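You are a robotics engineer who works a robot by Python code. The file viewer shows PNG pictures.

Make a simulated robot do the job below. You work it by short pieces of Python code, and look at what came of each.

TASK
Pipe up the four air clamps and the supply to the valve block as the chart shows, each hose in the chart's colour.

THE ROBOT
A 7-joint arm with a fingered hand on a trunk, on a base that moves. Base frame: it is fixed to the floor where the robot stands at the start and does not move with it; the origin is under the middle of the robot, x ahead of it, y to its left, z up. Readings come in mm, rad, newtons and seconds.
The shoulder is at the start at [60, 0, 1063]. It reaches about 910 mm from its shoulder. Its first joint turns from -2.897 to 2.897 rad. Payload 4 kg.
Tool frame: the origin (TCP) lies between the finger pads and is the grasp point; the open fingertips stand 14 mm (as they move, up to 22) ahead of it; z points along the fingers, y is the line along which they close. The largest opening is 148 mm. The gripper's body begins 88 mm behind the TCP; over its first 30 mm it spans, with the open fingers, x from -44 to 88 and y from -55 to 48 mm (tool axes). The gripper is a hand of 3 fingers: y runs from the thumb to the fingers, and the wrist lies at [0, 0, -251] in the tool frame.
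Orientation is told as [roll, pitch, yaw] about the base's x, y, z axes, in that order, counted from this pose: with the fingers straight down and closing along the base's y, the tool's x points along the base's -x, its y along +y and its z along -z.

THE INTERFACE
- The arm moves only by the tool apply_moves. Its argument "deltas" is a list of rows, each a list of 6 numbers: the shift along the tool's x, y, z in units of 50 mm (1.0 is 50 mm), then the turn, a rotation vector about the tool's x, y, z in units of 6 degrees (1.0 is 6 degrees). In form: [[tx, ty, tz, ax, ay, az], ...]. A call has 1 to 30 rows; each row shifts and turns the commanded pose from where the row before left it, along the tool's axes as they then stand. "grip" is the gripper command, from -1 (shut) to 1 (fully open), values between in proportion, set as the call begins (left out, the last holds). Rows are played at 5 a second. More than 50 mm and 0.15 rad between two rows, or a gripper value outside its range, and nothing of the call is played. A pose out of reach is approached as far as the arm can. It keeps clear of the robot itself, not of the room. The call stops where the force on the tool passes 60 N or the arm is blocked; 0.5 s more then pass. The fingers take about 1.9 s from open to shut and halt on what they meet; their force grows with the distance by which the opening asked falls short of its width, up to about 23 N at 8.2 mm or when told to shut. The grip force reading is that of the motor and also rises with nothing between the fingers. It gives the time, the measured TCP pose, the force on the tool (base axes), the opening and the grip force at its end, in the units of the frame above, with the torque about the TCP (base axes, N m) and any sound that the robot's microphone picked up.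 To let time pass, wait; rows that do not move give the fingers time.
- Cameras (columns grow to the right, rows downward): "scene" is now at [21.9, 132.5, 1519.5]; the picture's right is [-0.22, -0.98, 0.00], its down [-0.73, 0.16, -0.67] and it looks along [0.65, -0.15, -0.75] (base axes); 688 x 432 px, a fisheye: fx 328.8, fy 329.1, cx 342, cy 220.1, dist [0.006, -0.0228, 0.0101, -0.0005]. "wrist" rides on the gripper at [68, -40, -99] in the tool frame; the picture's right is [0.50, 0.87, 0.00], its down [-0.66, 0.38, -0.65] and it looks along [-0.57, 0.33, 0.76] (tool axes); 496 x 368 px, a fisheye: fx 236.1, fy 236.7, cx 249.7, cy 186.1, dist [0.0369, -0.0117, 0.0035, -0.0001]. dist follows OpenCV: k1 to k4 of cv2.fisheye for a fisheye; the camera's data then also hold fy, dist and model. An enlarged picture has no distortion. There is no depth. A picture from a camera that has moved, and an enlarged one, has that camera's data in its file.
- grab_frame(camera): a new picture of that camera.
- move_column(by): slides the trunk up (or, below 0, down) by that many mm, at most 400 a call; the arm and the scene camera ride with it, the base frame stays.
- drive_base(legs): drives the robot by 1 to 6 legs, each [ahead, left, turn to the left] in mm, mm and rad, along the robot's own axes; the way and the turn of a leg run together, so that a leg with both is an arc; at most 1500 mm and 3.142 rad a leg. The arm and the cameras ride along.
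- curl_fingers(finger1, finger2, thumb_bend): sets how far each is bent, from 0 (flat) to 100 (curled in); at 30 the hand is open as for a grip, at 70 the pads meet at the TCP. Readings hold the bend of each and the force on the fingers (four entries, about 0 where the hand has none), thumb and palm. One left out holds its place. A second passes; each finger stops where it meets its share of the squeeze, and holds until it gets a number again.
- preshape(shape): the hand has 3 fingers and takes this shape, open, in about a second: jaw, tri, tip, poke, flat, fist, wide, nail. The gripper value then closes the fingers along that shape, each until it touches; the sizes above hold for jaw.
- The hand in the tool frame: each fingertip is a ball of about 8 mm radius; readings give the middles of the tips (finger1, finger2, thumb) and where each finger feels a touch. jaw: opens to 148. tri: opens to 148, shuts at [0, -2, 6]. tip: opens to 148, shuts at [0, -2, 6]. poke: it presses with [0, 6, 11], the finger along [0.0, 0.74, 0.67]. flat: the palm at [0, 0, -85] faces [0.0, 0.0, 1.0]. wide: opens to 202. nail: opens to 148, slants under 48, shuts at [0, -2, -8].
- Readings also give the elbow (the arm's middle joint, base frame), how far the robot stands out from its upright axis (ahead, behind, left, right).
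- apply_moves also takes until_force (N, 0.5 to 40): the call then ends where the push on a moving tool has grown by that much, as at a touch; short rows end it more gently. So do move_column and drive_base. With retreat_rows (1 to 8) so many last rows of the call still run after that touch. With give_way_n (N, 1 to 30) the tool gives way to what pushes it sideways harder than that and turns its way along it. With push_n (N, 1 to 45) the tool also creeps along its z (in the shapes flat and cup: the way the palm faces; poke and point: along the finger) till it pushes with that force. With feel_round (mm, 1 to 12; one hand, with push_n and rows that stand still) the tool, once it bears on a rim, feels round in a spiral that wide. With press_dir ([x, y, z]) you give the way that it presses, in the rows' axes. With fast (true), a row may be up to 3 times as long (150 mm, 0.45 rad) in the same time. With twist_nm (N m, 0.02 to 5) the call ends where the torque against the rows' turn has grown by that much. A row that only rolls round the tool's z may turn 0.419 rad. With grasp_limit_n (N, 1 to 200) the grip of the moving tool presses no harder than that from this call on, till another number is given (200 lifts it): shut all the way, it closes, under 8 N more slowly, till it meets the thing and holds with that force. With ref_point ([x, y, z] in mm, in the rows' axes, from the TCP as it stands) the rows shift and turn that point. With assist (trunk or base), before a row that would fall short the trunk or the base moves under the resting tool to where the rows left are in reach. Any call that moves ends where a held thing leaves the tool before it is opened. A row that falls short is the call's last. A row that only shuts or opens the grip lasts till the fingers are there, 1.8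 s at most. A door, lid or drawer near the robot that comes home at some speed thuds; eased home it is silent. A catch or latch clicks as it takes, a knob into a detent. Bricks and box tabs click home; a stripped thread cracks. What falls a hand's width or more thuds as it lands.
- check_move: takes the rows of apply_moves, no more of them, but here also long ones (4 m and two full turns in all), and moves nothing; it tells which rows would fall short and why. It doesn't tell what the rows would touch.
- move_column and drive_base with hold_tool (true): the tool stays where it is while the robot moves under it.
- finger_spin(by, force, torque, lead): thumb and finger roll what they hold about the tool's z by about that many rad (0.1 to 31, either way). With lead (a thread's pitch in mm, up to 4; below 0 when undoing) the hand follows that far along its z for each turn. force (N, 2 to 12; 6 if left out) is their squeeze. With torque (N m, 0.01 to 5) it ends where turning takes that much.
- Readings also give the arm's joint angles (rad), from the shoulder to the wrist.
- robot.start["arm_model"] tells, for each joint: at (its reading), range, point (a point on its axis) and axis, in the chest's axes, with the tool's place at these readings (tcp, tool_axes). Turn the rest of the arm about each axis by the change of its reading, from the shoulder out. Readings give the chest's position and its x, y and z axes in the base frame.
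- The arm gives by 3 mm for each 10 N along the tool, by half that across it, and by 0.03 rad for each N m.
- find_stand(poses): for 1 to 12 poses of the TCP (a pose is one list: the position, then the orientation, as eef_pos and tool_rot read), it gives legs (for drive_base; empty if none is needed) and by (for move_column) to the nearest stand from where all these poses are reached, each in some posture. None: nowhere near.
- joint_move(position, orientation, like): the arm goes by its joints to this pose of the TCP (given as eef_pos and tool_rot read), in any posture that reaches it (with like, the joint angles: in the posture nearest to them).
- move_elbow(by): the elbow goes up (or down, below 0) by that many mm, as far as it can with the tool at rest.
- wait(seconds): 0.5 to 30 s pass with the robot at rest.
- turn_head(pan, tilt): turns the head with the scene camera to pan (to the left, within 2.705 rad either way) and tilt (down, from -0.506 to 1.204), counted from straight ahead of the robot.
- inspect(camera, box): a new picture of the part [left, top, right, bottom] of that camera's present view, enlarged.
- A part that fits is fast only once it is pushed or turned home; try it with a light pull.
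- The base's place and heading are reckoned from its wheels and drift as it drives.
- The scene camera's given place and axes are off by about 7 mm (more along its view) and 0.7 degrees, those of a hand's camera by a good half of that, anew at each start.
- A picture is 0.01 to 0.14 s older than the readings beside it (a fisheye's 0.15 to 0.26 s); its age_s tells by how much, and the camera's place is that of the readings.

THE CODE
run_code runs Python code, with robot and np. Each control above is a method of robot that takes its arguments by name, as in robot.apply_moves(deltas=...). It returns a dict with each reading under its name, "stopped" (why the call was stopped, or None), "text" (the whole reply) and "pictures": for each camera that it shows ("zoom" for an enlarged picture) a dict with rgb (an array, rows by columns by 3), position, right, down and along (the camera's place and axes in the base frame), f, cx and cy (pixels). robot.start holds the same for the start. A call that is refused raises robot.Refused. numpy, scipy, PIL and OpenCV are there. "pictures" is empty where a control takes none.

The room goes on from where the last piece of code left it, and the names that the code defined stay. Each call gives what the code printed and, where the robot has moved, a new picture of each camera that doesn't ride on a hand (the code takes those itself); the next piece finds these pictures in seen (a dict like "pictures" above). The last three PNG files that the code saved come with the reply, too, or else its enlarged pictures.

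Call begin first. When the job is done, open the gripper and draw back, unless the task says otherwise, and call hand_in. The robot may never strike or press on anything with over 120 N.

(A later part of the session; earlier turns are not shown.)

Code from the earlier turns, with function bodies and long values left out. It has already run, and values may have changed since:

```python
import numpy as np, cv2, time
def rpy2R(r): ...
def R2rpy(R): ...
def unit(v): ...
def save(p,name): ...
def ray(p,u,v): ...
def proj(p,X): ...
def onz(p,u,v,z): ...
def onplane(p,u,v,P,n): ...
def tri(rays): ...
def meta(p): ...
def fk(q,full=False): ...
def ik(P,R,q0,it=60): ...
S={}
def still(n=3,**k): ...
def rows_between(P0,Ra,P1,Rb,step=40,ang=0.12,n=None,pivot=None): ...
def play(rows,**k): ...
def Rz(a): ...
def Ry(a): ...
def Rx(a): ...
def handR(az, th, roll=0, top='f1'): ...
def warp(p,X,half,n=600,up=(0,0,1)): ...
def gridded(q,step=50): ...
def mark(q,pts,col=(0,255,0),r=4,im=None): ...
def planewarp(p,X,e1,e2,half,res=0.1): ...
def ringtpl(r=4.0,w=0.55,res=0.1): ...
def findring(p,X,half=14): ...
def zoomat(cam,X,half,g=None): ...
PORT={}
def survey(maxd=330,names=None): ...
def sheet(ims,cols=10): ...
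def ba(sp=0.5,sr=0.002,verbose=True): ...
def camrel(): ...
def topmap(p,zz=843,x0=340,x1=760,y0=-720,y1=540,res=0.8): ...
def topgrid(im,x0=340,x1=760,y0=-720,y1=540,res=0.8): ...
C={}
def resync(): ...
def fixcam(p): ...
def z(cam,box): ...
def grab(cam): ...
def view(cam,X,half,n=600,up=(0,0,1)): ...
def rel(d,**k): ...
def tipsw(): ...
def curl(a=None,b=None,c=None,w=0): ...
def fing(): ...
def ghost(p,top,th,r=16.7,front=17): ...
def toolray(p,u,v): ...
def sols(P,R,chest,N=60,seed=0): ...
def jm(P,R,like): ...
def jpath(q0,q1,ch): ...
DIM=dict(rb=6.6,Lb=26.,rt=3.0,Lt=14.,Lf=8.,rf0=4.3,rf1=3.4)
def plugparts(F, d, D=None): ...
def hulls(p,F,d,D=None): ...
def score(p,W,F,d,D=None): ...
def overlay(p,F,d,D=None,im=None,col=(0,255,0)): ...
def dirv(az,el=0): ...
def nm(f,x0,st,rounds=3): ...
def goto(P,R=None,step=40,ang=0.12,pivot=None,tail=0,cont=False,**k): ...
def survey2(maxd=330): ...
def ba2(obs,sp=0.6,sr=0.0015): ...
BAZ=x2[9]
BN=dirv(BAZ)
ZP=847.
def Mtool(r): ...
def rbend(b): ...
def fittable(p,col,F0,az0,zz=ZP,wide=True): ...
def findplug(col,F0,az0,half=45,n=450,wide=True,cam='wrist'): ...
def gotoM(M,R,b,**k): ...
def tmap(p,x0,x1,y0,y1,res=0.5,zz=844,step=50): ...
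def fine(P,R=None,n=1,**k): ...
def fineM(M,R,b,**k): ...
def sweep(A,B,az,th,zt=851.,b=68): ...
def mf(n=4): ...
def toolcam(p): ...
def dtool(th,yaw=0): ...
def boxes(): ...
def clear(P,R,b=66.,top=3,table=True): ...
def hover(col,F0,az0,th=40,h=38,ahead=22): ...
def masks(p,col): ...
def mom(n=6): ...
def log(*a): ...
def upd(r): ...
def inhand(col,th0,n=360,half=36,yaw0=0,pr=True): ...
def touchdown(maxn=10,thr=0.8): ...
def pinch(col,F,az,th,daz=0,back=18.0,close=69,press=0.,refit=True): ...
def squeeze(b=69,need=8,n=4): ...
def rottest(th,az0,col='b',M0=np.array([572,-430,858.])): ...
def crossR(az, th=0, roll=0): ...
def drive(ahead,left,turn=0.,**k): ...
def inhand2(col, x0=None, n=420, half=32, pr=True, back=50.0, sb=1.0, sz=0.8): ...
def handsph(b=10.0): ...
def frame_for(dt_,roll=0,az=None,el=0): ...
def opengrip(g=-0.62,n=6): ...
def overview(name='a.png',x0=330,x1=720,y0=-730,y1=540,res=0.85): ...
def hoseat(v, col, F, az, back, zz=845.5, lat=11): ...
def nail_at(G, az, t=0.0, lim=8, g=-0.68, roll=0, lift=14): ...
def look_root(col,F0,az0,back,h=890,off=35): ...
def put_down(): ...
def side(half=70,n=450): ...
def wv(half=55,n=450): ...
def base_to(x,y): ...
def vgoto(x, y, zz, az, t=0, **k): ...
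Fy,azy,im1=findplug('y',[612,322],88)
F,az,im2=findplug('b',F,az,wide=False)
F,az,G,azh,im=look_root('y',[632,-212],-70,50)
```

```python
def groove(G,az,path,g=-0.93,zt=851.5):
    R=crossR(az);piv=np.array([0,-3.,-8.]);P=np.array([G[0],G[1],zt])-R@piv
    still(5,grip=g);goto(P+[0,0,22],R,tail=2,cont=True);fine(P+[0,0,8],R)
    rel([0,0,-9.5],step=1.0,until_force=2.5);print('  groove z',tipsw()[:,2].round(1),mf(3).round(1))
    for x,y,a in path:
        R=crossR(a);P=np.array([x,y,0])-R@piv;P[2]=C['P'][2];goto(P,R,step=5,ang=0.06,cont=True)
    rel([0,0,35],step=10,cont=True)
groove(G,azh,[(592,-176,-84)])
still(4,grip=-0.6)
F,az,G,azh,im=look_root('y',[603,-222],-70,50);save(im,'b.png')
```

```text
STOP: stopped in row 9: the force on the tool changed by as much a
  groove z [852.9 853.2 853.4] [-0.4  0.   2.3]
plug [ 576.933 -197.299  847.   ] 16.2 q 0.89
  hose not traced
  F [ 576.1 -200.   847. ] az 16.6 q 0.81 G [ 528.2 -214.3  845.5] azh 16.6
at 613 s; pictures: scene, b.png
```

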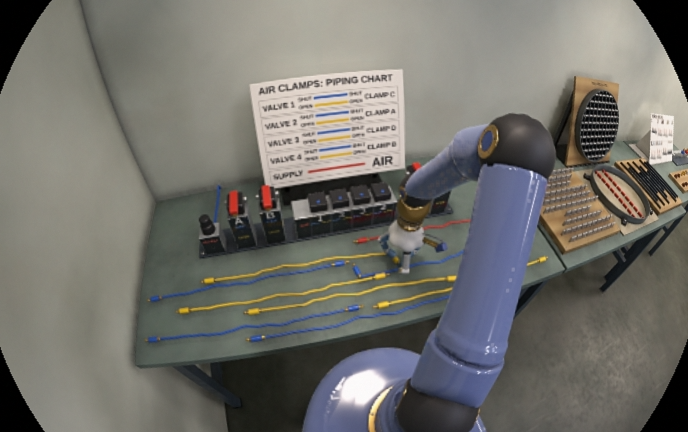

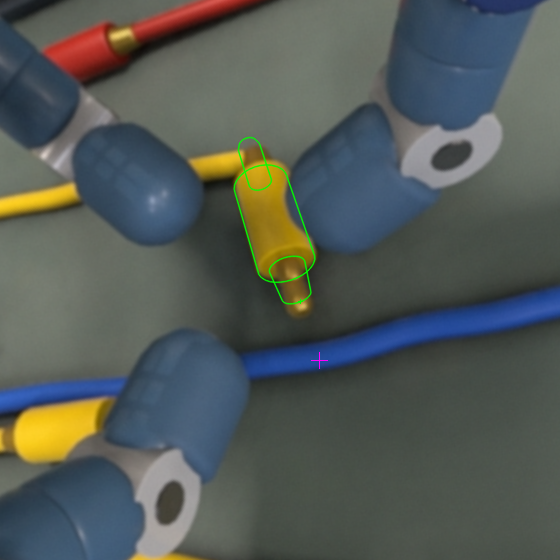

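```python
def hoseend(v,col,F,az,s0=16,zz=845.5,azh=None):
    # trace the hose from the ferrule's end; returns the point s0 mm along it and the direction toward the end
    W=masks(v,col)[0];E=np.array([F[0],F[1],zz])-dirv(az)*34
    def samp(P):
        m=proj(v,P).astype(np.float32);return cv2.remap(W,m[None,:,0],m[None,:,1],cv2.INTER_NEAREST)[0]
    cand=np.arange(az-125,az+126,3.) if azh is None else np.arange(azh-30,azh+31,3.)
    sc=[sum(samp(E-np.arange(4,20,1.)[:,None]*dirv(a)+o*dirv(a+90)).sum() for o in(-2.2,0,2.2)) for a in cand]
    a=cand[np.array(sc)>=max(sc)-1].mean();d=dirv(a);p=E.copy();pts=[];ss=[];s=0
    while s<s0+16:
        p=p-d*2.5;s+=2.5;n=np.array([-d[1],d[0],0]);g=np.arange(-6.5,6.51,0.2);w=samp(p+g[:,None]*n);k=w>0
        if s>3 and 5<k.sum()*0.2<8.5 and not k[0] and not k[-1]:
            p=p+n*g[k].mean();pts.append(p);ss.append(s)
            if len(pts)>4: d=unit(pts[-5]-pts[-1])
    pts=np.array(pts);ss=np.array(ss);k=np.abs(ss-s0)<14
    if k.sum()<4: print('  hose not traced');return E-dirv(a)*s0,a,pts.reshape(-1,3)
    c=np.linalg.lstsq(np.c_[np.ones(k.sum()),ss[k]-s0],pts[k],rcond=None)[0]
    return c[0],np.degrees(np.arctan2(-c[1][1],-c[1][0])),pts
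def look_end(col,F0,az0,azh0=None,s0=16,wide=True,h=878,ahead=18):
    F0=np.array([F0[0],F0[1],ZP]);ah=az0 if azh0 is None else azh0
    E=F0-34*dirv(az0);Q=E-dirv(ah)*(s0-ahead)
    vgoto(Q[0],Q[1],h,ah)
    v=view('wrist',E,62,500,up=(1,0,0));F,az,q=fittable(v,col,F0,az0,wide=wide)
    G,azh,pts=hoseend(v,col,F,az,s0,azh=azh0);print('  F',F.round(1),'az %.1f q %.2f'%(az,q),'G',G.round(1),'azh %.1f'%azh)
    return F,az,G,azh,mark(v,[G],col=(255,0,255),r=8,im=mark(v,pts,r=2,im=overlay(v,F,dirv(az))))
F,az,G,azh,im=look_end('y',[553,-207],-164,-85,s0=18);save(im,'b.png')
```

```text
F [ 552.2 -205.8  847. ] az -163.8 q 0.93 G [ 586.2 -178.4  845.5] azh -97.8
at 618 s; pictures: scene, b.png
```

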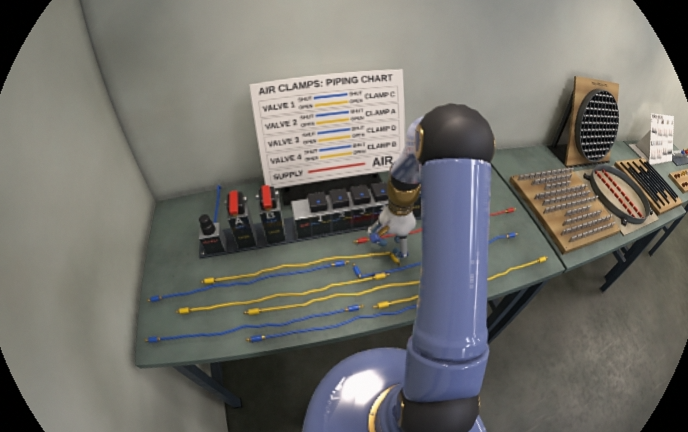

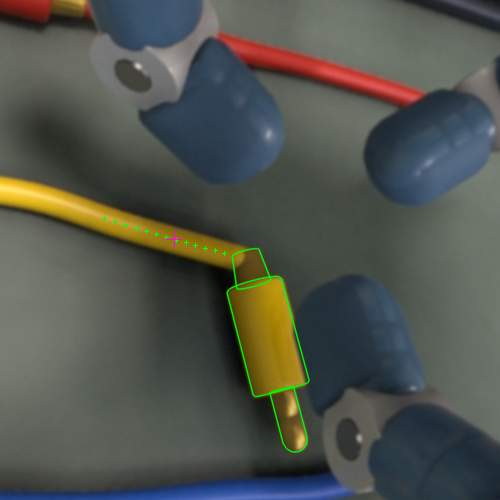

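```python
nail_at(G,azh,lift=0);a=wv()
rel([0,0,25],step=4,tail=4);fing()
h=inhand2('y',back=52);save(np.hstack([a,wv(),cv2.resize(h['im'],(450,450))]),'a.png')
```

```text
STOP: stopped in row 8: the force on the tool changed by as much a
  nail tips z [847.  848.5 848. ] -> [847.6 847.9 848.1] f [-0.3 -0.5  0.6] w 5.2 gf 8.2
bend [72.0, 73.0, 62.0] ff [0.0, 0.0, 0.1, 0.0, 0.1, 0.0] tips [[11.0, 5.7, -8.0], [-9.1, 5.6, -8.2], [0.0, -11.0, -8.4]] w 5.0 gf 7.9 F [-0.8, -0.3, -0.7]
  inhand F [-43.  -10.4  20.3] el -38.3 yaw -25.1 q 0.60 tip [-53.3 -15.2  29.3] gf 7.9
at 628 s; pictures: scene, a.png
```

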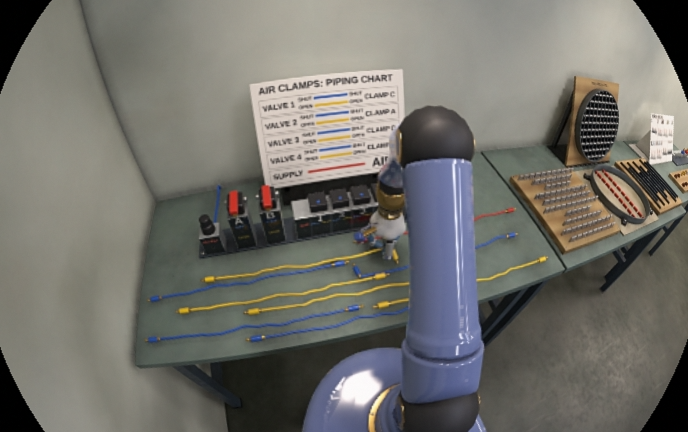

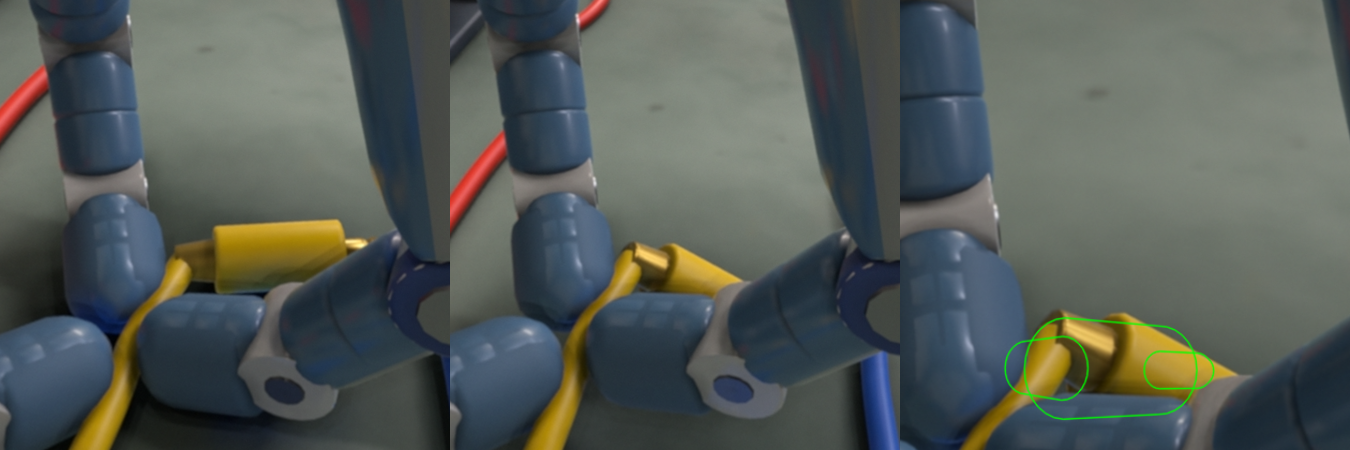

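```python
def straighten(Gend,azh):
    # hose held just behind a loose plug: let the plug hang, then lay it down trailing, so that the grip ends at Gend
    d=dirv(azh);R=crossR(azh);G=np.array([Gend[0],Gend[1],0.])-R@np.array([0,-3.5,0])
    goto([*C['P'][:2],900],step=8);goto(G+d*48+[0,0,900],R,step=12,ang=0.08,tail=8)
    goto(G+d*48+[0,0,884],step=4,tail=2);goto(G+d*30+[0,0,876],step=3);goto(G+d*4+[0,0,850],step=3);goto(G+[0,0,843],step=3,tail=2)
straighten([590,-185],-88)
a=wv();rel([0,0,22],step=4,tail=4);b=wv();fing()
save(np.hstack([a,b]),'a.png')
```

```text
bend [72.0, 74.0, 62.0] ff [0.1, 0.1, 0.1, 0.0, 0.0, 0.0] tips [[10.9, 6.0, -7.4], [-7.4, 7.0, -8.7], [0.0, -11.0, -8.4]] w 4.9 gf 8.0 F [-0.3, -0.2, 0.1]
at 642 s; pictures: scene, a.png
```

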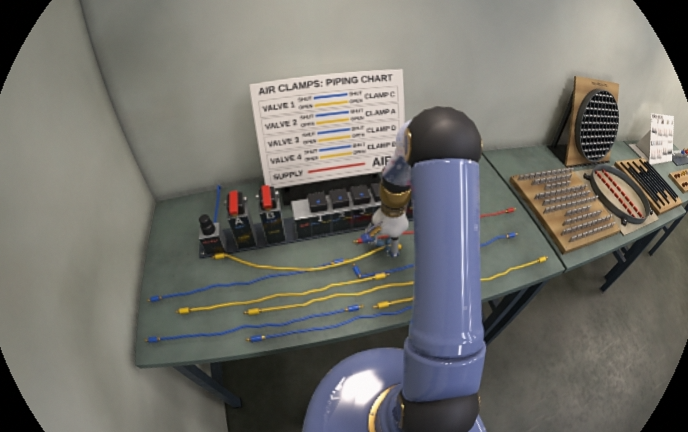

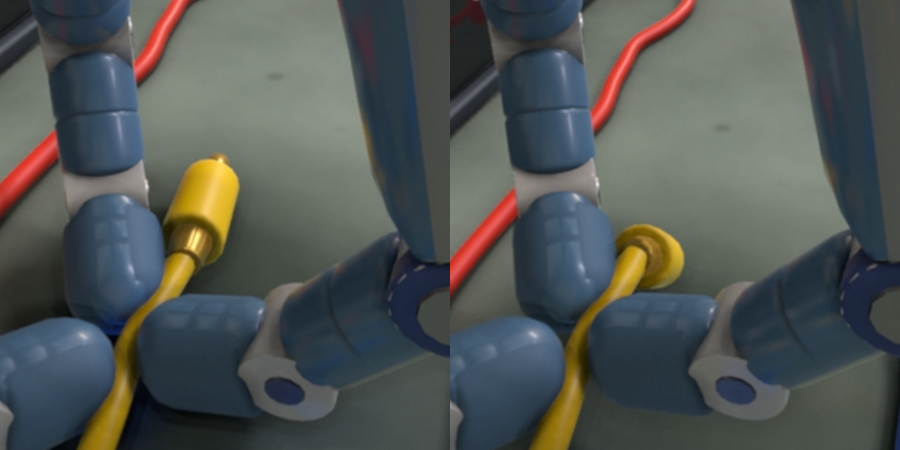

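```python
goto(C['P']+[0,6,-22],step=3);rel([0,0,-8],step=1.2,until_force=3);opengrip(-0.66);rel([0,0,25],step=8,cont=True)
F,az,G,azh,im=look_end('y',[590,-230],-85,-88,s0=14)
nail_at(G,azh,lift=0);a=wv()
rel([0,0,22],step=4,tail=4);fing()
save(np.hstack([cv2.resize(im,(450,450)),a,wv()]),'a.png')
```

```text
STOP: stopped in row 6: the force on the tool changed by as much a
  F [ 594.9 -228.9  847. ] az -77.6 q 0.96 G [ 586.6 -181.8  845.5] azh -83.6
STOP: stopped in row 9: the force on the tool changed by as much a
  nail tips z [848.  848.7 848.7] -> [847.6 848.4 848.5] f [-0.4 -0.2  1. ] w 4.4 gf 8.4
bend [73.0, 74.0, 62.0] ff [0.0, 0.1, 0.0, 0.0, 0.0, 0.0] tips [[8.1, 6.8, -6.8], [-7.7, 5.0, -7.7], [0.4, -11.0, -7.6]] w 4.0 gf 8.2 F [-0.7, 0.3, 0.2]
at 660 s; pictures: scene, a.png
```

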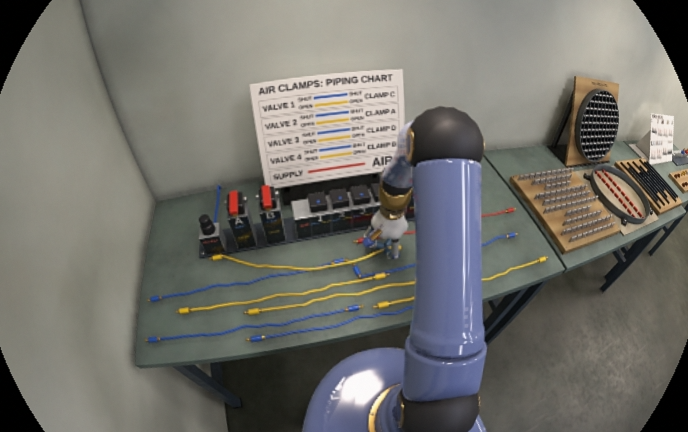

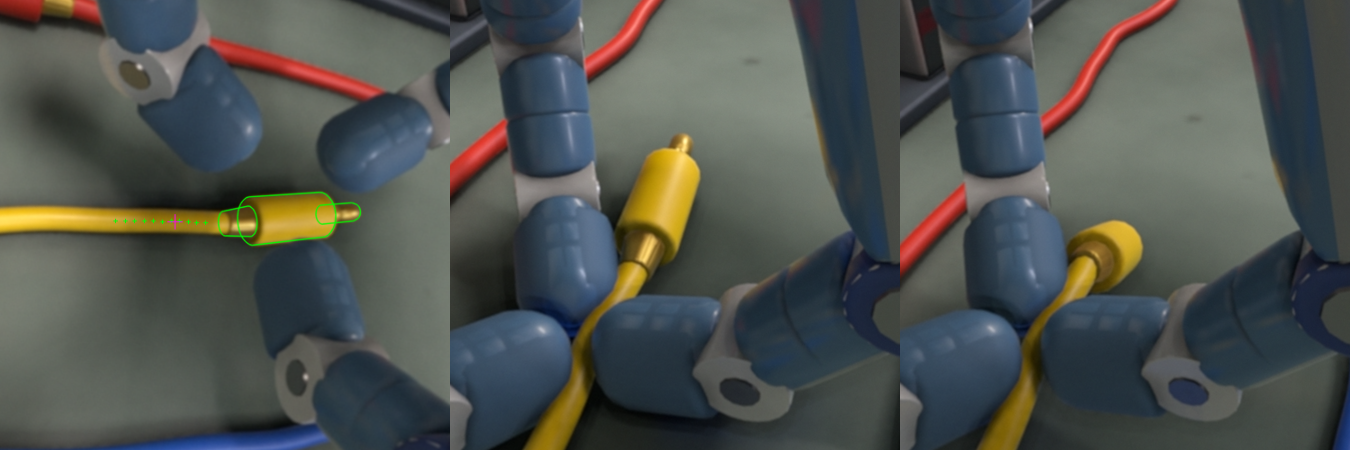

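```python
def setdown(back=6):
    goto(C['P']+S['R']@[back,0,0]+[0,0,843.5-C['P'][2]],step=3);rel([0,0,-8],step=1.2,until_force=3);opengrip(-0.64);rel([0,0,25],step=8,cont=True)
setdown()
F,az,G,azh,im=look_end('y',F+[0,6,0],az,azh,s0=8)
nail_at(G,azh,lift=0,g=-0.62);a=wv();fing();print(S['r'].get('touch'))
rel([0,0,22],step=4,tail=4);fing();print(S['r'].get('touch'))
save(np.hstack([cv2.resize(im,(450,450)),a,wv()]),'a.png')
```

```text
STOP: stopped in row 5: the force on the tool changed by as much a
  F [ 592.7 -224.9  847. ] az -78.2 q 0.91 G [ 585.7 -183.6  845.5] azh -84.8
STOP: stopped in row 8: the force on the tool changed by as much a
  nail tips z [849.2 848.8 849.1] -> [850.  850.  849.4] f [-0.  -0.2  0.5] w 5.9 gf 3.5
bend [74.0, 75.0, 61.0] ff [0.0, 1.1, 0.0, 0.0, 0.6, 0.1] tips [[7.8, 5.8, -8.8], [-5.7, 5.1, -8.8], [-0.2, -13.2, -8.2]] w 5.9 gf 3.5 F [0.4, 0.0, 1.6]
[None, [-6.2, 5.2, -1.0], [-0.4, -13.2, -0.1]]
bend [74.0, 74.0, 61.0] ff [0.0, 0.3, 0.0, 0.0, 0.0, 0.0] tips [[6.8, 4.8, -8.7], [-5.7, 5.1, -8.8], [-0.2, -13.2, -8.2]] w 5.1 gf 5.4 F [-0.2, -0.2, 0.1]
None
at 677 s; pictures: scene, a.png
```

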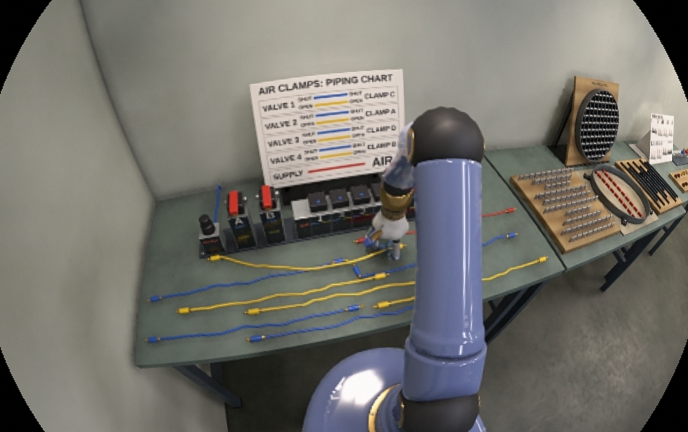

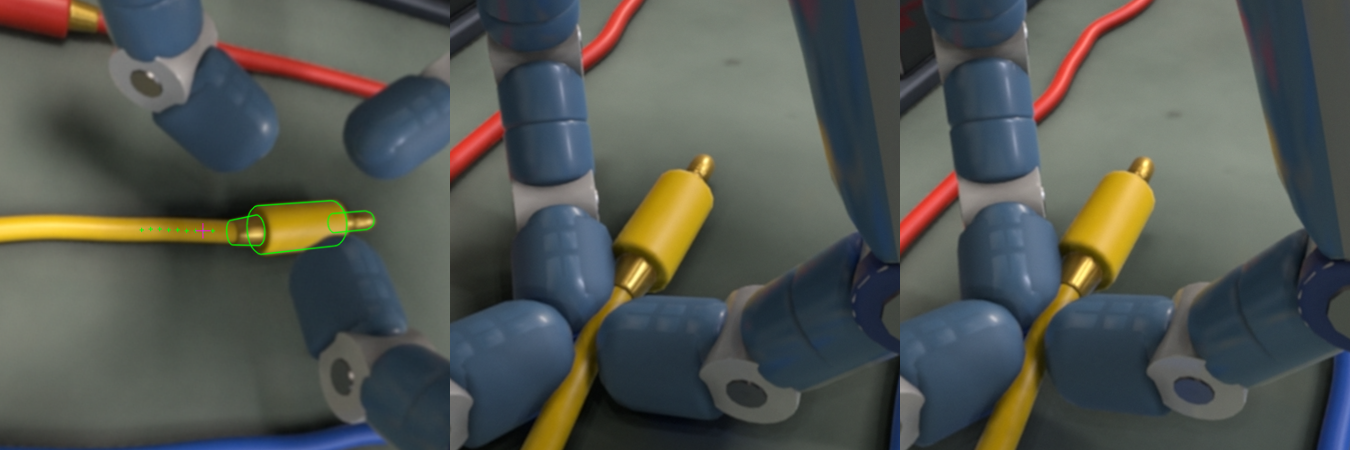

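```python
def parh(x):
    el,yw=np.radians(x[3:5]);return np.array(x[:3]),np.array([-np.cos(el)*np.cos(yw),np.cos(el)*np.sin(yw),-np.sin(el)])
def inhand2(col,x0=None,n=420,half=32,pr=True,back=48.,sb=1.5,search=True,zfix=None):
    if x0 is None: x0=np.array([-back,-6,-6.,0,-5])
    Ft,d=parh(x0);v=view('wrist',S['P']+S['R']@(Ft-8*d),half,n,up=S['R']@[0,0,-1.])
    t=toolcam(v);W=masks(v,col)[0];sc=(n/2/half)**2
    def f(x):
        Ft,d=parh(x);g=Ft-d*34
        c=-score(t,W,Ft,d)/sc+0.5*((np.linalg.norm(g-[0,-3.5,-6.5])+34-back)/sb)**2+0.5*((g[2]+6.5)/2.)**2
        if zfix is not None: c+=0.5*(((v['P']+v['R']@Ft)[2]-zfix)/0.3)**2+0.5*(x[3]/1.)**2
        return c
    xs=x0
    if search:
        g0=Ft-34*d;c=[]
        for e in range(-12,13,4):
            for y in range(-12,13,4):
                x=np.r_[0,0,0,x0[3]+e,x0[4]+y];x[:3]=g0+34*parh(x)[1];c.append((f(x),x))
        xs=min(c,key=lambda a:a[0])[1]
    x,s=nm(f,xs,[1,1,1,3,3],4);Ft,d=parh(x)
    q=score(t,W,Ft,d)/score(t,np.ones_like(W),Ft,d)
    if pr: print('  inhand F',Ft.round(1),'el %.1f yaw %.1f q %.2f'%(x[3],x[4],q),'tip',(Ft+d*DIM['Lt']).round(1),'gf',S['r']['grasp_force'],S['r']['finger forces'][1])
    return dict(F=Ft,d=d,tip=Ft+d*DIM['Lt'],x=x,im=overlay(t,Ft,d),q=q,v=v,t=t)
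h=inhand2('y',back=46,sb=10);h2=inhand2('y',back=44,sb=.3);h3=inhand2('y',back=48,sb=.3)
save(np.hstack([h['im'],h2['im'],h3['im']]),'a.png')
for el in (0,4,8):
    R=frame_for(h['d'],el=el);print(el,clear(PORT['4O']-R@h['F'],R,b=10,top=2))
```

```text
inhand F [-44.1  -5.5  -5. ] el -3.9 yaw -1.3 q 0.88 tip [-58.5  -5.9  -4. ] gf 5.4 0.3
  inhand F [-43.8  -5.6  -5.3] el -3.7 yaw -1.5 q 0.86 tip [-58.3  -6.   -4.3] gf 5.4 0.3
  inhand F [-47.5  -4.6  -2.4] el -3.4 yaw -1.3 q 0.92 tip [-62.   -4.9  -1.5] gf 5.4 0.3
0 [(-9.7, 'block', (-45, 26, -41)), (0.7, 'sol', (-42, 24, -57))]
4 [(-7.2, 'block', (-45, 26, -41)), (4.3, 'sol', (-42, 24, -57))]
8 [(-4.7, 'block', (-45, 26, -41)), (7.9, 'sol', (-42, 24, -57))]
at 677 s; pictures: a.png
```

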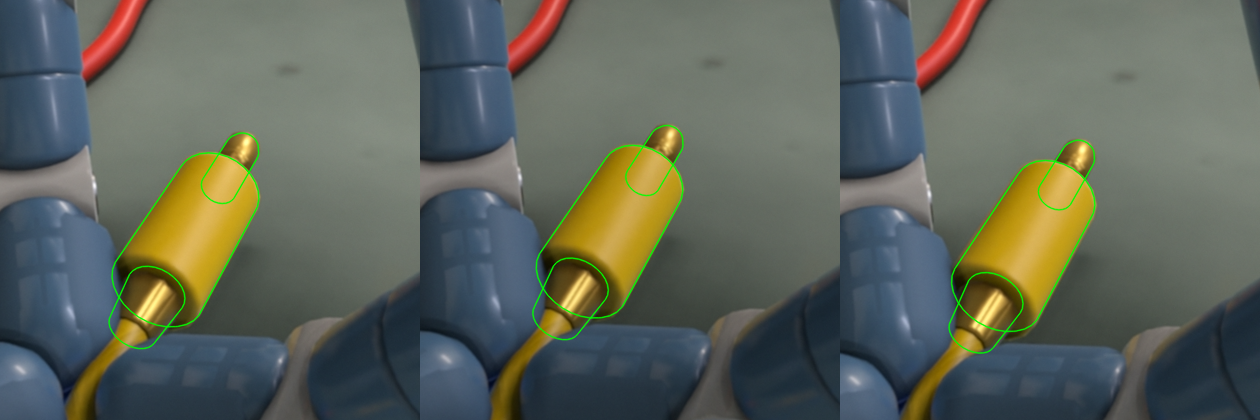

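```python
def register(names,pr=True,half=14):
    # shift the board model so that it agrees with the rings seen now (x kept)
    g=grab('wrist');ds=[];ims=[];rays=[]
    for n in names:
        p=zoomat('wrist',PORT[n],20,g)
        if p is None: continue
        Y,s,r,im=findring(p,PORT[n],half)
        if s>0.7: ds.append(Y-PORT[n]);rays.append((n,p['position'],unit(Y-p['position'])))
    if not ds: print('  no ring');return None
    if len(rays)>=3:
        X,e=tri([(o-PORT[n],d) for n,o,d in rays])
        if pr: print('  board shift 3D',X.round(2),len(rays),np.round(e,2))
        return X
    if pr: print('  ring offsets',np.round(ds,2).tolist())
    return np.mean(ds,0)
back=43.7
h=inhand2('y',back=back,sb=.3)
rel([0,0,25],step=8)
for T,a in (([612,-255,892],-60),([635,-245,890],-25),([655,-222,886],0)):
    R=frame_for(h['d'],az=a);goto(np.array(T)-R@h['tip'],R,step=12,ang=0.07,tail=1)
still(3);h=inhand2('y',x0=h['x'],back=back,sb=.3)
X=register(['3S','3O','4S','4O','2O'])
save(np.hstack([h['im'],view('wrist',PORT['4O']-BN*20,60,420)['rgb']]),'a.png')
```

```text
inhand F [-43.5  -5.7  -5.5] el -3.9 yaw -1.4 q 0.87 tip [-58.   -6.   -4.5] gf 5.4 0.3
  inhand F [-42.3 -13.4  -9. ] el 2.5 yaw -12.5 q 0.95 tip [-56.5 -16.5  -9.6] gf 7.6 0.1
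  board shift 3D [ 0.42 -1.38 -0.63] 4 [0.09 0.09 0.18 0.18]
at 686 s; pictures: scene, a.png
```

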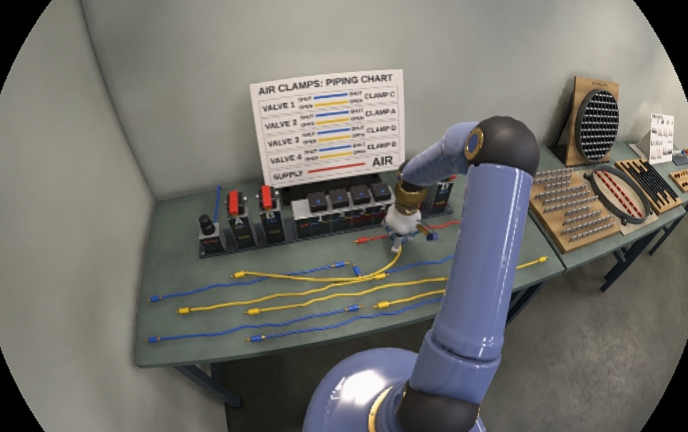

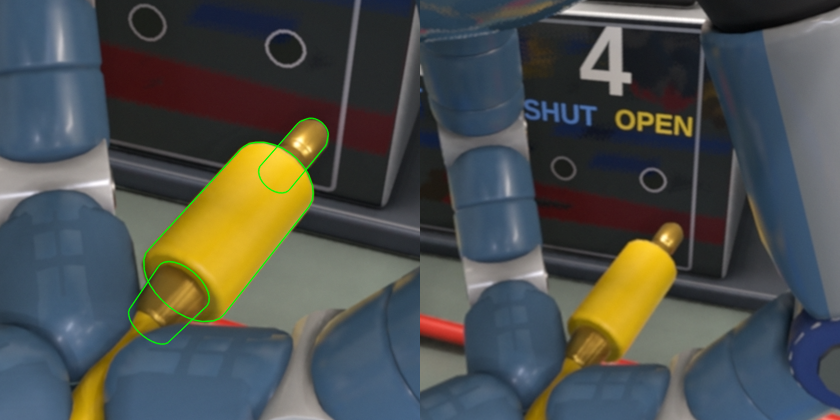

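```python
SH=dict(x=0.42)
def portnow(name,v):
    X=PORT[name]+[SH['x'],0,0]+SH.get('yz',np.zeros(3));Y,s,r,im=findring(v['src'],X,10)
    return Y,s
def measure(name,col,h,back,search=False):
    h=inhand2(col,x0=h['x'],back=back,sb=.3,search=search,pr=False,half=36)
    Y,s=portnow(name,h['v']);v=h['v']
    if s>0.55: SH['yz']=(Y-PORT[name])*[0,1,1];SH['Y']=Y
    else: Y=SH['Y']
    T=v['P']+v['R']@h['tip'];dw=v['R']@h['d'];e=Rz(BAZ).T@(T-Y)
    print('  tip-port',e.round(1),'axis az %.1f el %.1f'%(np.degrees(np.arctan2(dw[1],dw[0]))-BAZ,np.degrees(np.arcsin(dw[2]))),'hand el %.1f yaw %.1f'%tuple(h['x'][3:]),'q %.2f ring %.2f'%(h['q'],s))
    h['e']=e;h['dw']=dw;h['im']=mark(v,[Y],im=h['im'],col=(255,0,255));return h
def step_to(h,s,rot=True,az=0,el=0,dy=0,dz=0,roll=0,**k):
    # move so that the tip comes to s mm before the face
    R=frame_for(h['d'],roll=roll,az=BAZ+az,el=el) if rot else C['R']
    tip=C['P']+C['R']@h['tip']+Rz(BAZ)@(np.array([-s,dy,dz])-h['e'])
    P=tip-R@h['tip'];cl=clear(P-[SH['x'],0,0],R,b=10,top=1,table=False)
    if cl[0][0]<6: print('  clear',cl)
    return goto(P,R,step=4,ang=0.04,pivot=h['tip'],tail=3,**k)
SH['Y']=PORT['4O']+X;SH['yz']=X*[0,1,1]
h=measure('4O','y',h,back)
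ims=[]
for s in (14,8,3):
    step_to(h,s,rot=s>5,el=3);h=measure('4O','y',h,back);ims.append(h['im'])
save(np.hstack(ims),'a.png')
```

```text
tip-port [-36.  -13.9   8. ] axis az -10.7 el 7.7 hand el 3.9 yaw -10.9 q 0.94 ring 0.96
  tip-port [-13.6   0.2  -0.1] axis az 0.2 el 3.1 hand el 4.1 yaw -10.5 q 0.93 ring 0.95
  tip-port [-7.8 -0.3  1. ] axis az -0.4 el 4.4 hand el 5.3 yaw -11.0 q 0.93 ring 0.90
  tip-port [-3.4  0.6 -1.1] axis az -0.4 el 4.1 hand el 5.1 yaw -10.9 q 0.94 ring 0.84
at 694 s; pictures: scene, a.png
```

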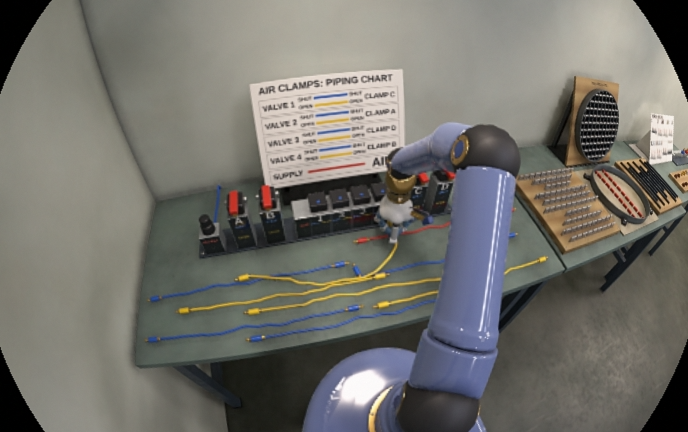

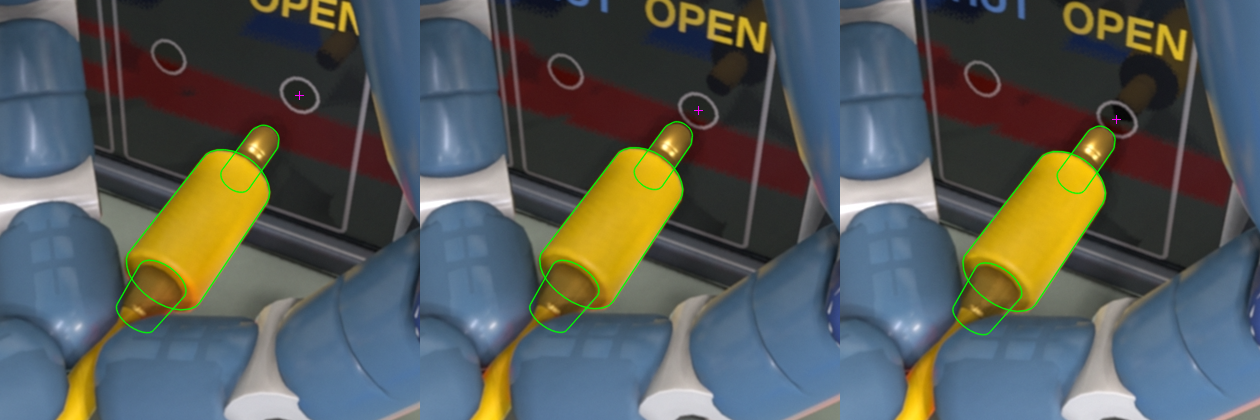

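```python
def tipview(name,half=24,n=300): return view('wrist',SH['Y']-BN*8,half,n)['rgb']
ims=[];f0=mf(5)
rel(Rz(BAZ)@[0,-0.3,0.4])
for i in range(5):
    r=rel(BN*2,tail=1);f=mf(5)-f0
    print(i,f.round(2),S['r']['finger forces'][:2],r['text'].split('time:')[0],[l for l in r['text'].split('\n') if 'sound' in l or 'click' in l],clear(S['P']-[SH['x'],0,0],S['R'],b=10,top=1,table=False))
    ims.append(tipview('4O'))
    if f[0]<-2.5:break
save(sheet(ims,5),'a.png')
```

```text
0 [-0.07 -0.22  0.04] [0.1, 0.2]  [] [(7.1, 'block', (-45, 26, -41))]
1 [-0.26 -0.13 -0.26] [0.1, 0.2]  [] [(5.6, 'block', (-45, 26, -41))]
2 [-0.12 -0.23 -0.31] [0.0, 0.2]  [] [(3.5, 'block', (-45, 26, -41))]
3 [-1.45 -0.5  -0.21] [0.0, 0.3]  [] [(2.8, 'block', (-45, 26, -41))]
4 [-3.72 -0.45  0.06] [0.0, 0.5]  [] [(-0.3, 'block', (-45, 26, -41))]
at 704 s; pictures: scene, a.png
```

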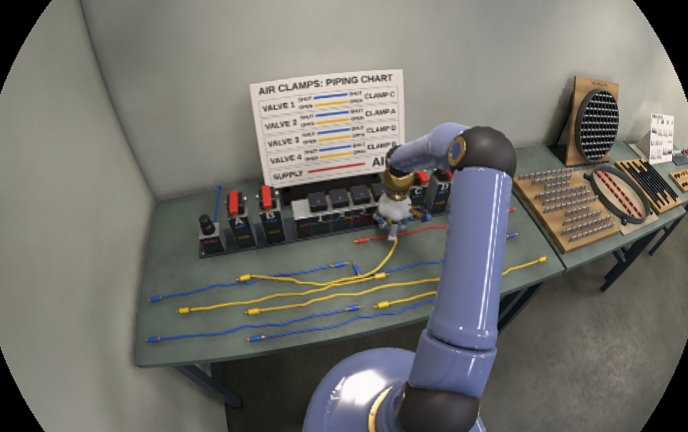

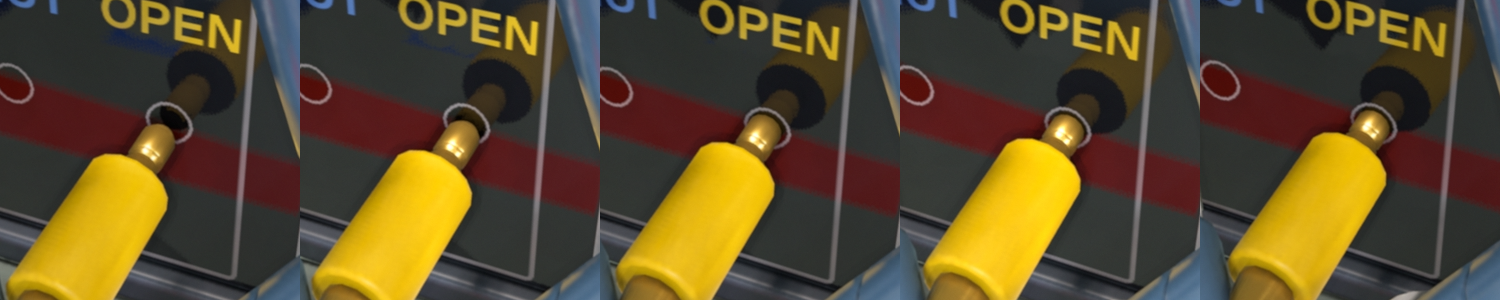

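```python
print(S['r'].get('touch'),S['r']['finger forces'],S['r']['fingertips'],mom(6))
h=measure('4O','y',h,back)
kn=S['P']+S['R']@[-45,26,-41]
save(np.hstack([view('wrist',kn,45,420)['rgb'],view('scene',kn,45,420)['rgb'],h['im']]),'a.png')
```

```text
[None, [-8.3, -0.7, -6.5], None] [0.0, 0.5, 0.1, 0.0, 0.1, 0.1] [[6.3, 6.6, -8.0], [-5.5, 2.5, -7.1], [0.2, -12.1, -7.6]] (array([ 0.003, -0.01 , -0.028]), array([-3.95 , -0.133, -0.45 ]))
  tip-port [ 1.8 -0.5  0. ] axis az 3.1 el -2.0 hand el -0.9 yaw -7.3 q 0.92 ring 0.35
at 706 s; pictures: scene, a.png
```

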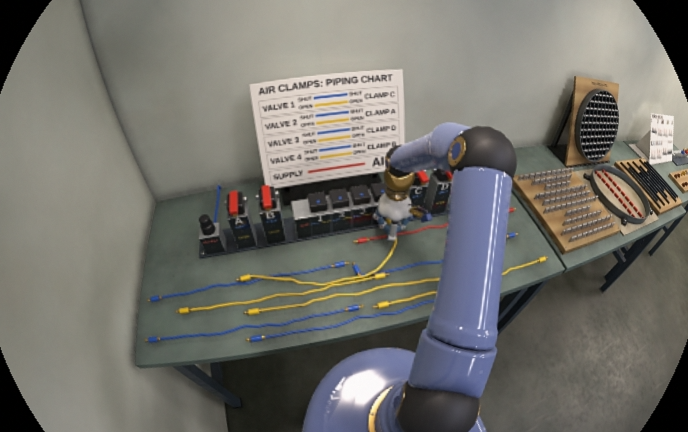

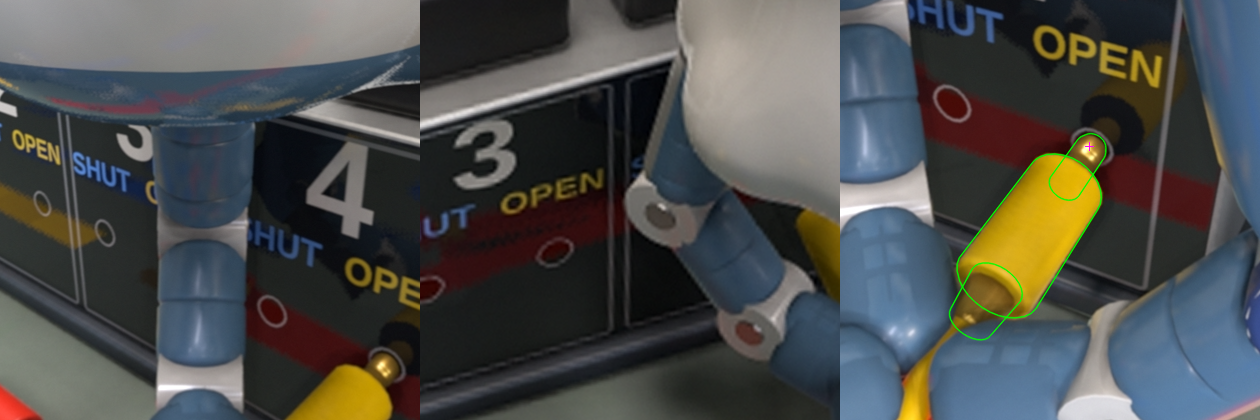

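```python
def gapfit(name,col,Y=None,g0=9,n=360,half=34,cam='wrist',v=None,pr=True):
    # gap between the body's front face and the port face, for a plug whose tip is in the port
    if v is None: v=view(cam,(SH['Y'] if Y is None else Y)-BN*18,half,n)
    if Y is None: Y=SH['Y']
    W=masks(v,col)[0];sc=(v['f']/np.linalg.norm(Y-v['position']))**2
    def par(x):
        d=dirv(BAZ+x[1],x[2]);return Y+Rz(BAZ)@[0,x[3],x[4]]-d*x[0],d,dict(DIM,Lt=max(x[0],0)+2.7)
    def f(x): return -score(v,W,*par(x))/sc+0.5*(x[3]/0.25)**2+0.5*(x[4]/0.25)**2+0.5*(x[1]/8)**2+0.5*(x[2]/8)**2
    g=min(np.arange(0,16,1.5),key=lambda g:f([g,0,0,0,0]))
    x,s=nm(f,[g,0,0,0,0],[1,3,3,.3,.3],3)
    if pr: print('  gap %.1f az %.1f el %.1f'%tuple(x[:3]),x[3:].round(1))
    return x,overlay(v,*par(x))
def portpos(name,others):
    X=register(others,pr=False);SH['Y']=PORT[name]+X;return X
def sounds(r): return [l for l in r['text'].split('\n') if any(w in l.lower() for w in('sound','click','heard','thud'))]
print(portpos('4O',['2O','3S','3O','4S']));x,im=gapfit('4O','y');ims=[im]
piv=np.array([-10,-4,-6.5]);Pw=C['P']+C['R']@piv
R=Rz(4)@Ry(-7)@C['R'];goto(Pw-R@piv,R,ang=0.03,pivot=piv,tail=2);print(mf(4)-f0)
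for i in range(3):
    r=rel(BN*2,tail=1);m,f=mom(4);print(i,(f-f0).round(2),m.round(3),S['r']['finger forces'][:2],sounds(r),S['r']['grasp_force'])
    portpos('4O',['2O','3S','3O','4S']);x,im=gapfit('4O','y');ims.append(im)
    if f[0]<-9:break
save(sheet(ims,4),'a.png')
```

```text
[ 1.095 -1.778 -0.538]
  gap 11.3 az 1.6 el 0.9 [-0.  0.]
[-3.66 -0.23 -0.27]
0 [-5.59 -0.11 -0.46] [ 0.012 -0.025 -0.053] [0.0, 0.6] [] 8.1
  gap 10.4 az 3.3 el 0.7 [ 0. -0.]
1 [-10.07  -0.18  -1.54] [-0.002 -0.058 -0.04 ] [0.0, 1.3] [] 8.1
  gap 10.2 az 3.3 el 1.4 [-0.  0.]
at 712 s; pictures: scene, a.png
```

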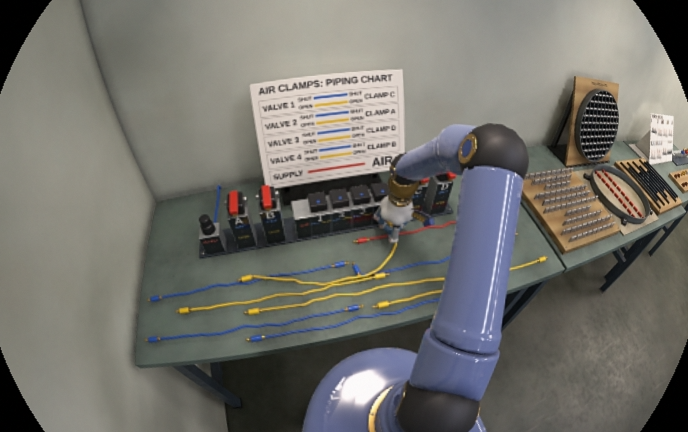

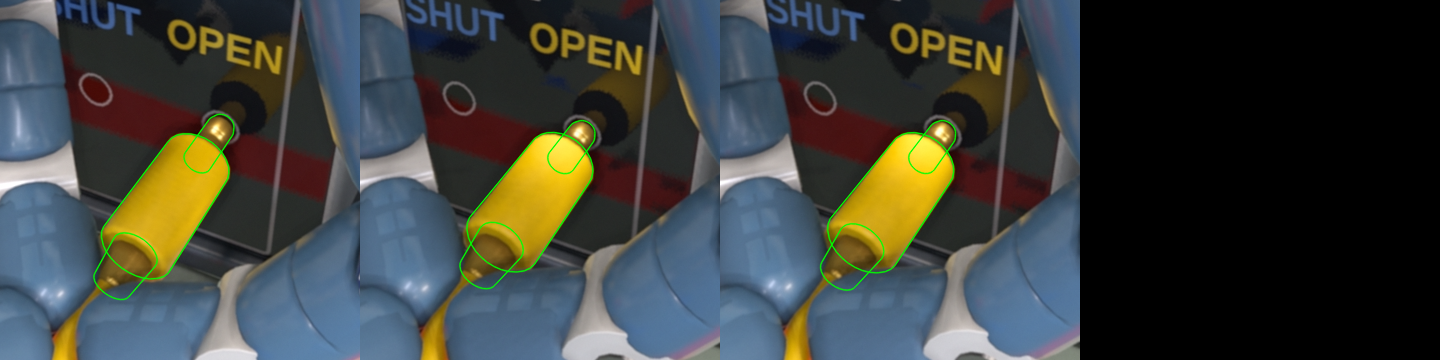

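```python
v=view('wrist',SH['Y']-BN*3,16,640);im=np.clip((v['rgb']/255.)**0.6*255,0,255).astype(np.uint8)
v2=view('wrist',SH['Y']-BN*25,42,640);im2=np.clip((v2['rgb']/255.)**0.7*255,0,255).astype(np.uint8)
save(np.hstack([mark(v,[SH['Y']],im=im,r=8),mark(v2,[SH['Y']-BN*s for s in (0,10.2,36.2,44.2)],im=im2,r=6)]),'a.png');print(S['r']['text'])
```

```text
time: 712.0
eef_pos: [639.2, -213.9, 869.8]
tool_rot: [-0.038, -0.099, 0.264]
force: [-10.0, 0.0, -1.2]
mean force: [-9.78, 0.01, -1.77]
moment: [0.02, -0.09, -0.06]
gripper_width: 2.4
grasp_force: 8.1
shape: nail
bend: [74.0, 74.0, 62.0]
finger forces: [0.0, 1.3, 0.0, 0.1, 0.1, 0.0]
fingertips: [[7.3, 7.2, -8.2], [-5.5, 2.5, -7.1], [0.2, -12.1, -7.6]]
touch: [-, [-8.2, -1.3, -7.1], -]
joint angles: [0.548, 0.836, 0.414, 1.66, -0.489, 0.641, -1.723]
elbow: [369.7, -217.5, 1333.6]
joints allow a turn about the tool's z of: [5.76, -1.571]
trunk travel left (down, up): [-568.0, 22.0]
robot x, y, heading: [67.9, -87.0, -0.001]
stands out: [615.0, 341.0, 322.0, 325.0]
chest position: [69.1, -88.5, 1133.1]
chest axes: [[1.0, 0.0006, 0.0007], [-0.0006, 1.0, 0.0], [-0.0007, 0.0, 1.0]]
head pan, tilt: [-0.222, 0.841]
at 712 s; pictures: a.png
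```

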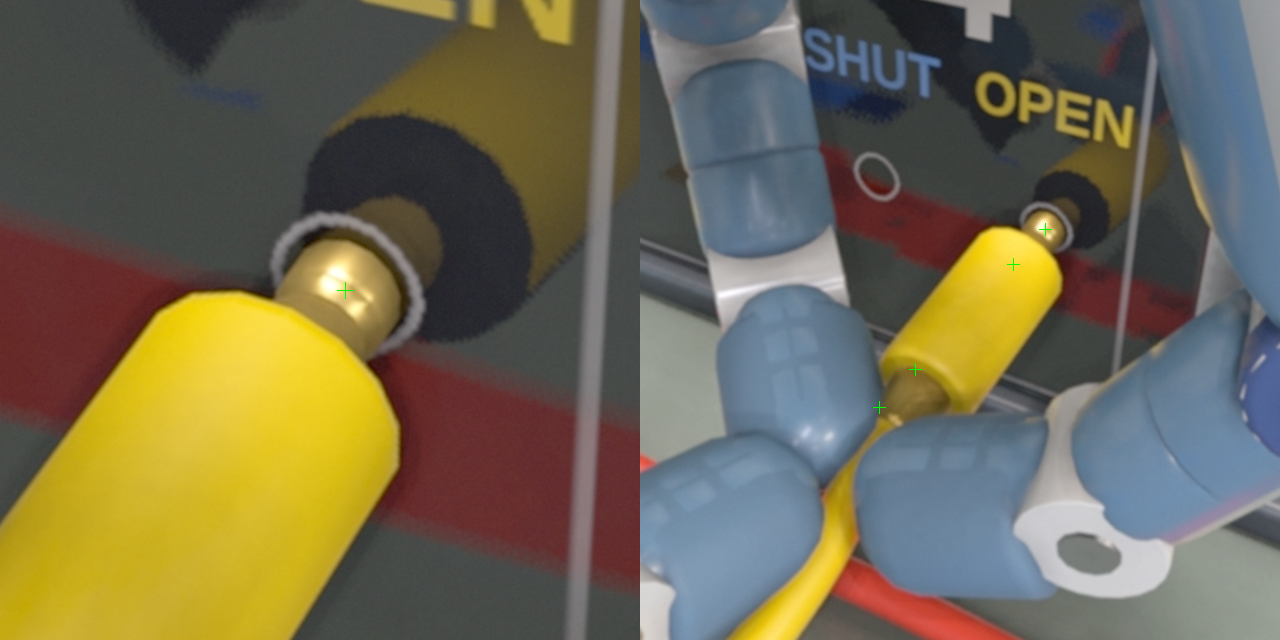

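```python
ims=[]
for d in ([0,0.5,2.5],[0,0.3,2.5],[1.5,0,0],[1.5,0,0]):
    r=rel(Rz(BAZ)@d,tail=1);m,f=mom(4);print(d,(f-f0).round(2),m.round(3),S['r']['finger forces'][:2],sounds(r),S['P'],S['r'].get('touch'))
    portpos('4O',['2O','3S','3O','4S']);x,im=gapfit('4O','y');ims.append(im)
    if f[0]<-16:break
save(sheet(ims,4),'a.png')
```

```text
[0, 0.5, 2.5] [-3.86 -0.31  0.24] [ 0.    -0.015 -0.042] [0.1, 0.3] [] [ 640.4 -213.6  873.7] [None, [-7.8, -0.7, -7.4], None]
  gap 6.3 az 0.4 el 0.6 [-0.   0.1]
[0, 0.3, 2.5] [-4.64 -0.73 -0.64] [ 0.012 -0.02  -0.035] [0.0, 0.3] [] [ 640.8 -213.   874.7] [None, [-9.5, -1.1, -7.0], None]
  gap 6.2 az -0.5 el -1.9 [0.2 0.1]
[1.5, 0, 0] [-6.16 -0.31  0.02] [ 0.015 -0.048 -0.062] [0.1, 0.6] [] [ 640.6 -213.4  875.4] [None, [-8.7, -0.4, -7.3], None]
  gap 4.7 az -0.8 el -0.9 [0.  0.1]
[1.5, 0, 0] [-8.49 -0.68 -0.41] [ 0.012 -0.04  -0.045] [0.0, 0.9] [] [ 642.7 -214.1  875.9] [None, [-8.9, -0.6, -6.3], None]
  gap 4.0 az -1.1 el -2.1 [0.1 0.1]
at 719 s; pictures: scene, a.png
```

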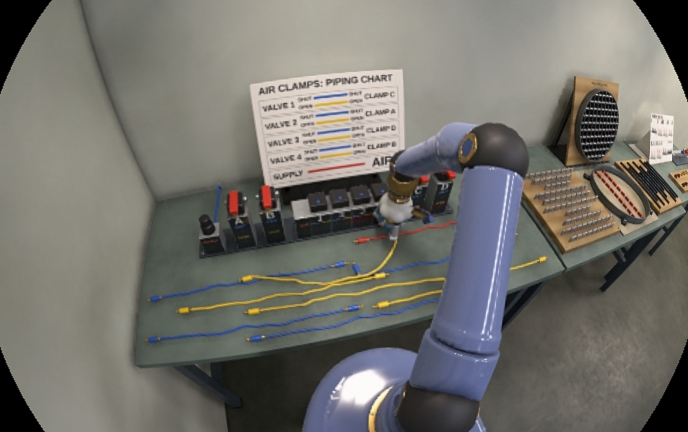

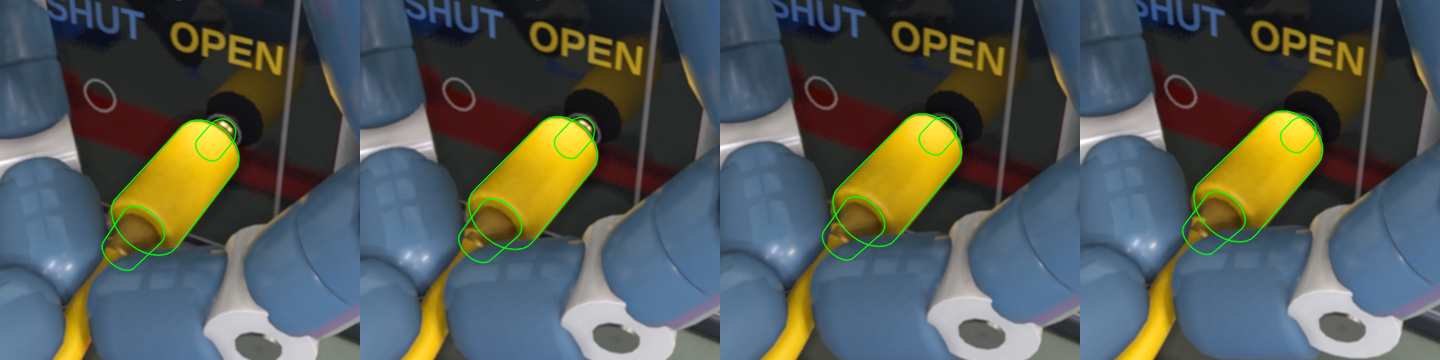

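```python
ims=[]
Pw=C['P']+C['R']@piv;R=Rz(2)@Ry(-5)@C['R'];goto(Pw-R@piv+[0,0,-0.7],R,ang=0.03,pivot=piv,tail=2);print(mf(4)-f0,sounds(S['r']))
for i in range(4):
    r=rel(BN*1.5,tail=1);sn=sounds(r);m,f=mom(4);print(i,(f-f0).round(2),m.round(3),S['r']['finger forces'][:2],sn,S['P'],clear(S['P']-[1,0,0],S['R'],b=10,top=1,table=False))
    portpos('4O',['2O','3S','3O','4S']);x,im=gapfit('4O','y');ims.append(im)
    if f[0]<-18 or sn:break
save(sheet(ims,4),'a.png')
```

```text
[-7.6  -0.73 -0.29] []
0 [-10.34  -0.48  -0.34] [-0.005 -0.07  -0.05 ] [0.0, 1.4] [] [ 644.8 -214.   874.6] [(5.8, 'block', (-45, 26, -41))]
  gap 3.8 az -0.5 el -0.7 [0.  0.3]
1 [-12.44  -0.9   -0.16] [ 0.015 -0.082 -0.032] [0.0, 1.7] [] [ 644.6 -213.9  874.5] [(6.0, 'block', (-45, 26, -41))]
  gap 2.9 az -0.6 el -0.4 [-0.   0.2]
2 [-8.89 -0.9   0.09] [ 0.027 -0.045 -0.035] [0.0, 1.6] ['heard: snap'] [ 648.1 -214.1  873.4] [(2.5, 'block', (-45, 26, -41))]
  gap 1.0 az -2.0 el -0.2 [0.5 0.4]
at 727 s; pictures: scene, a.png
```

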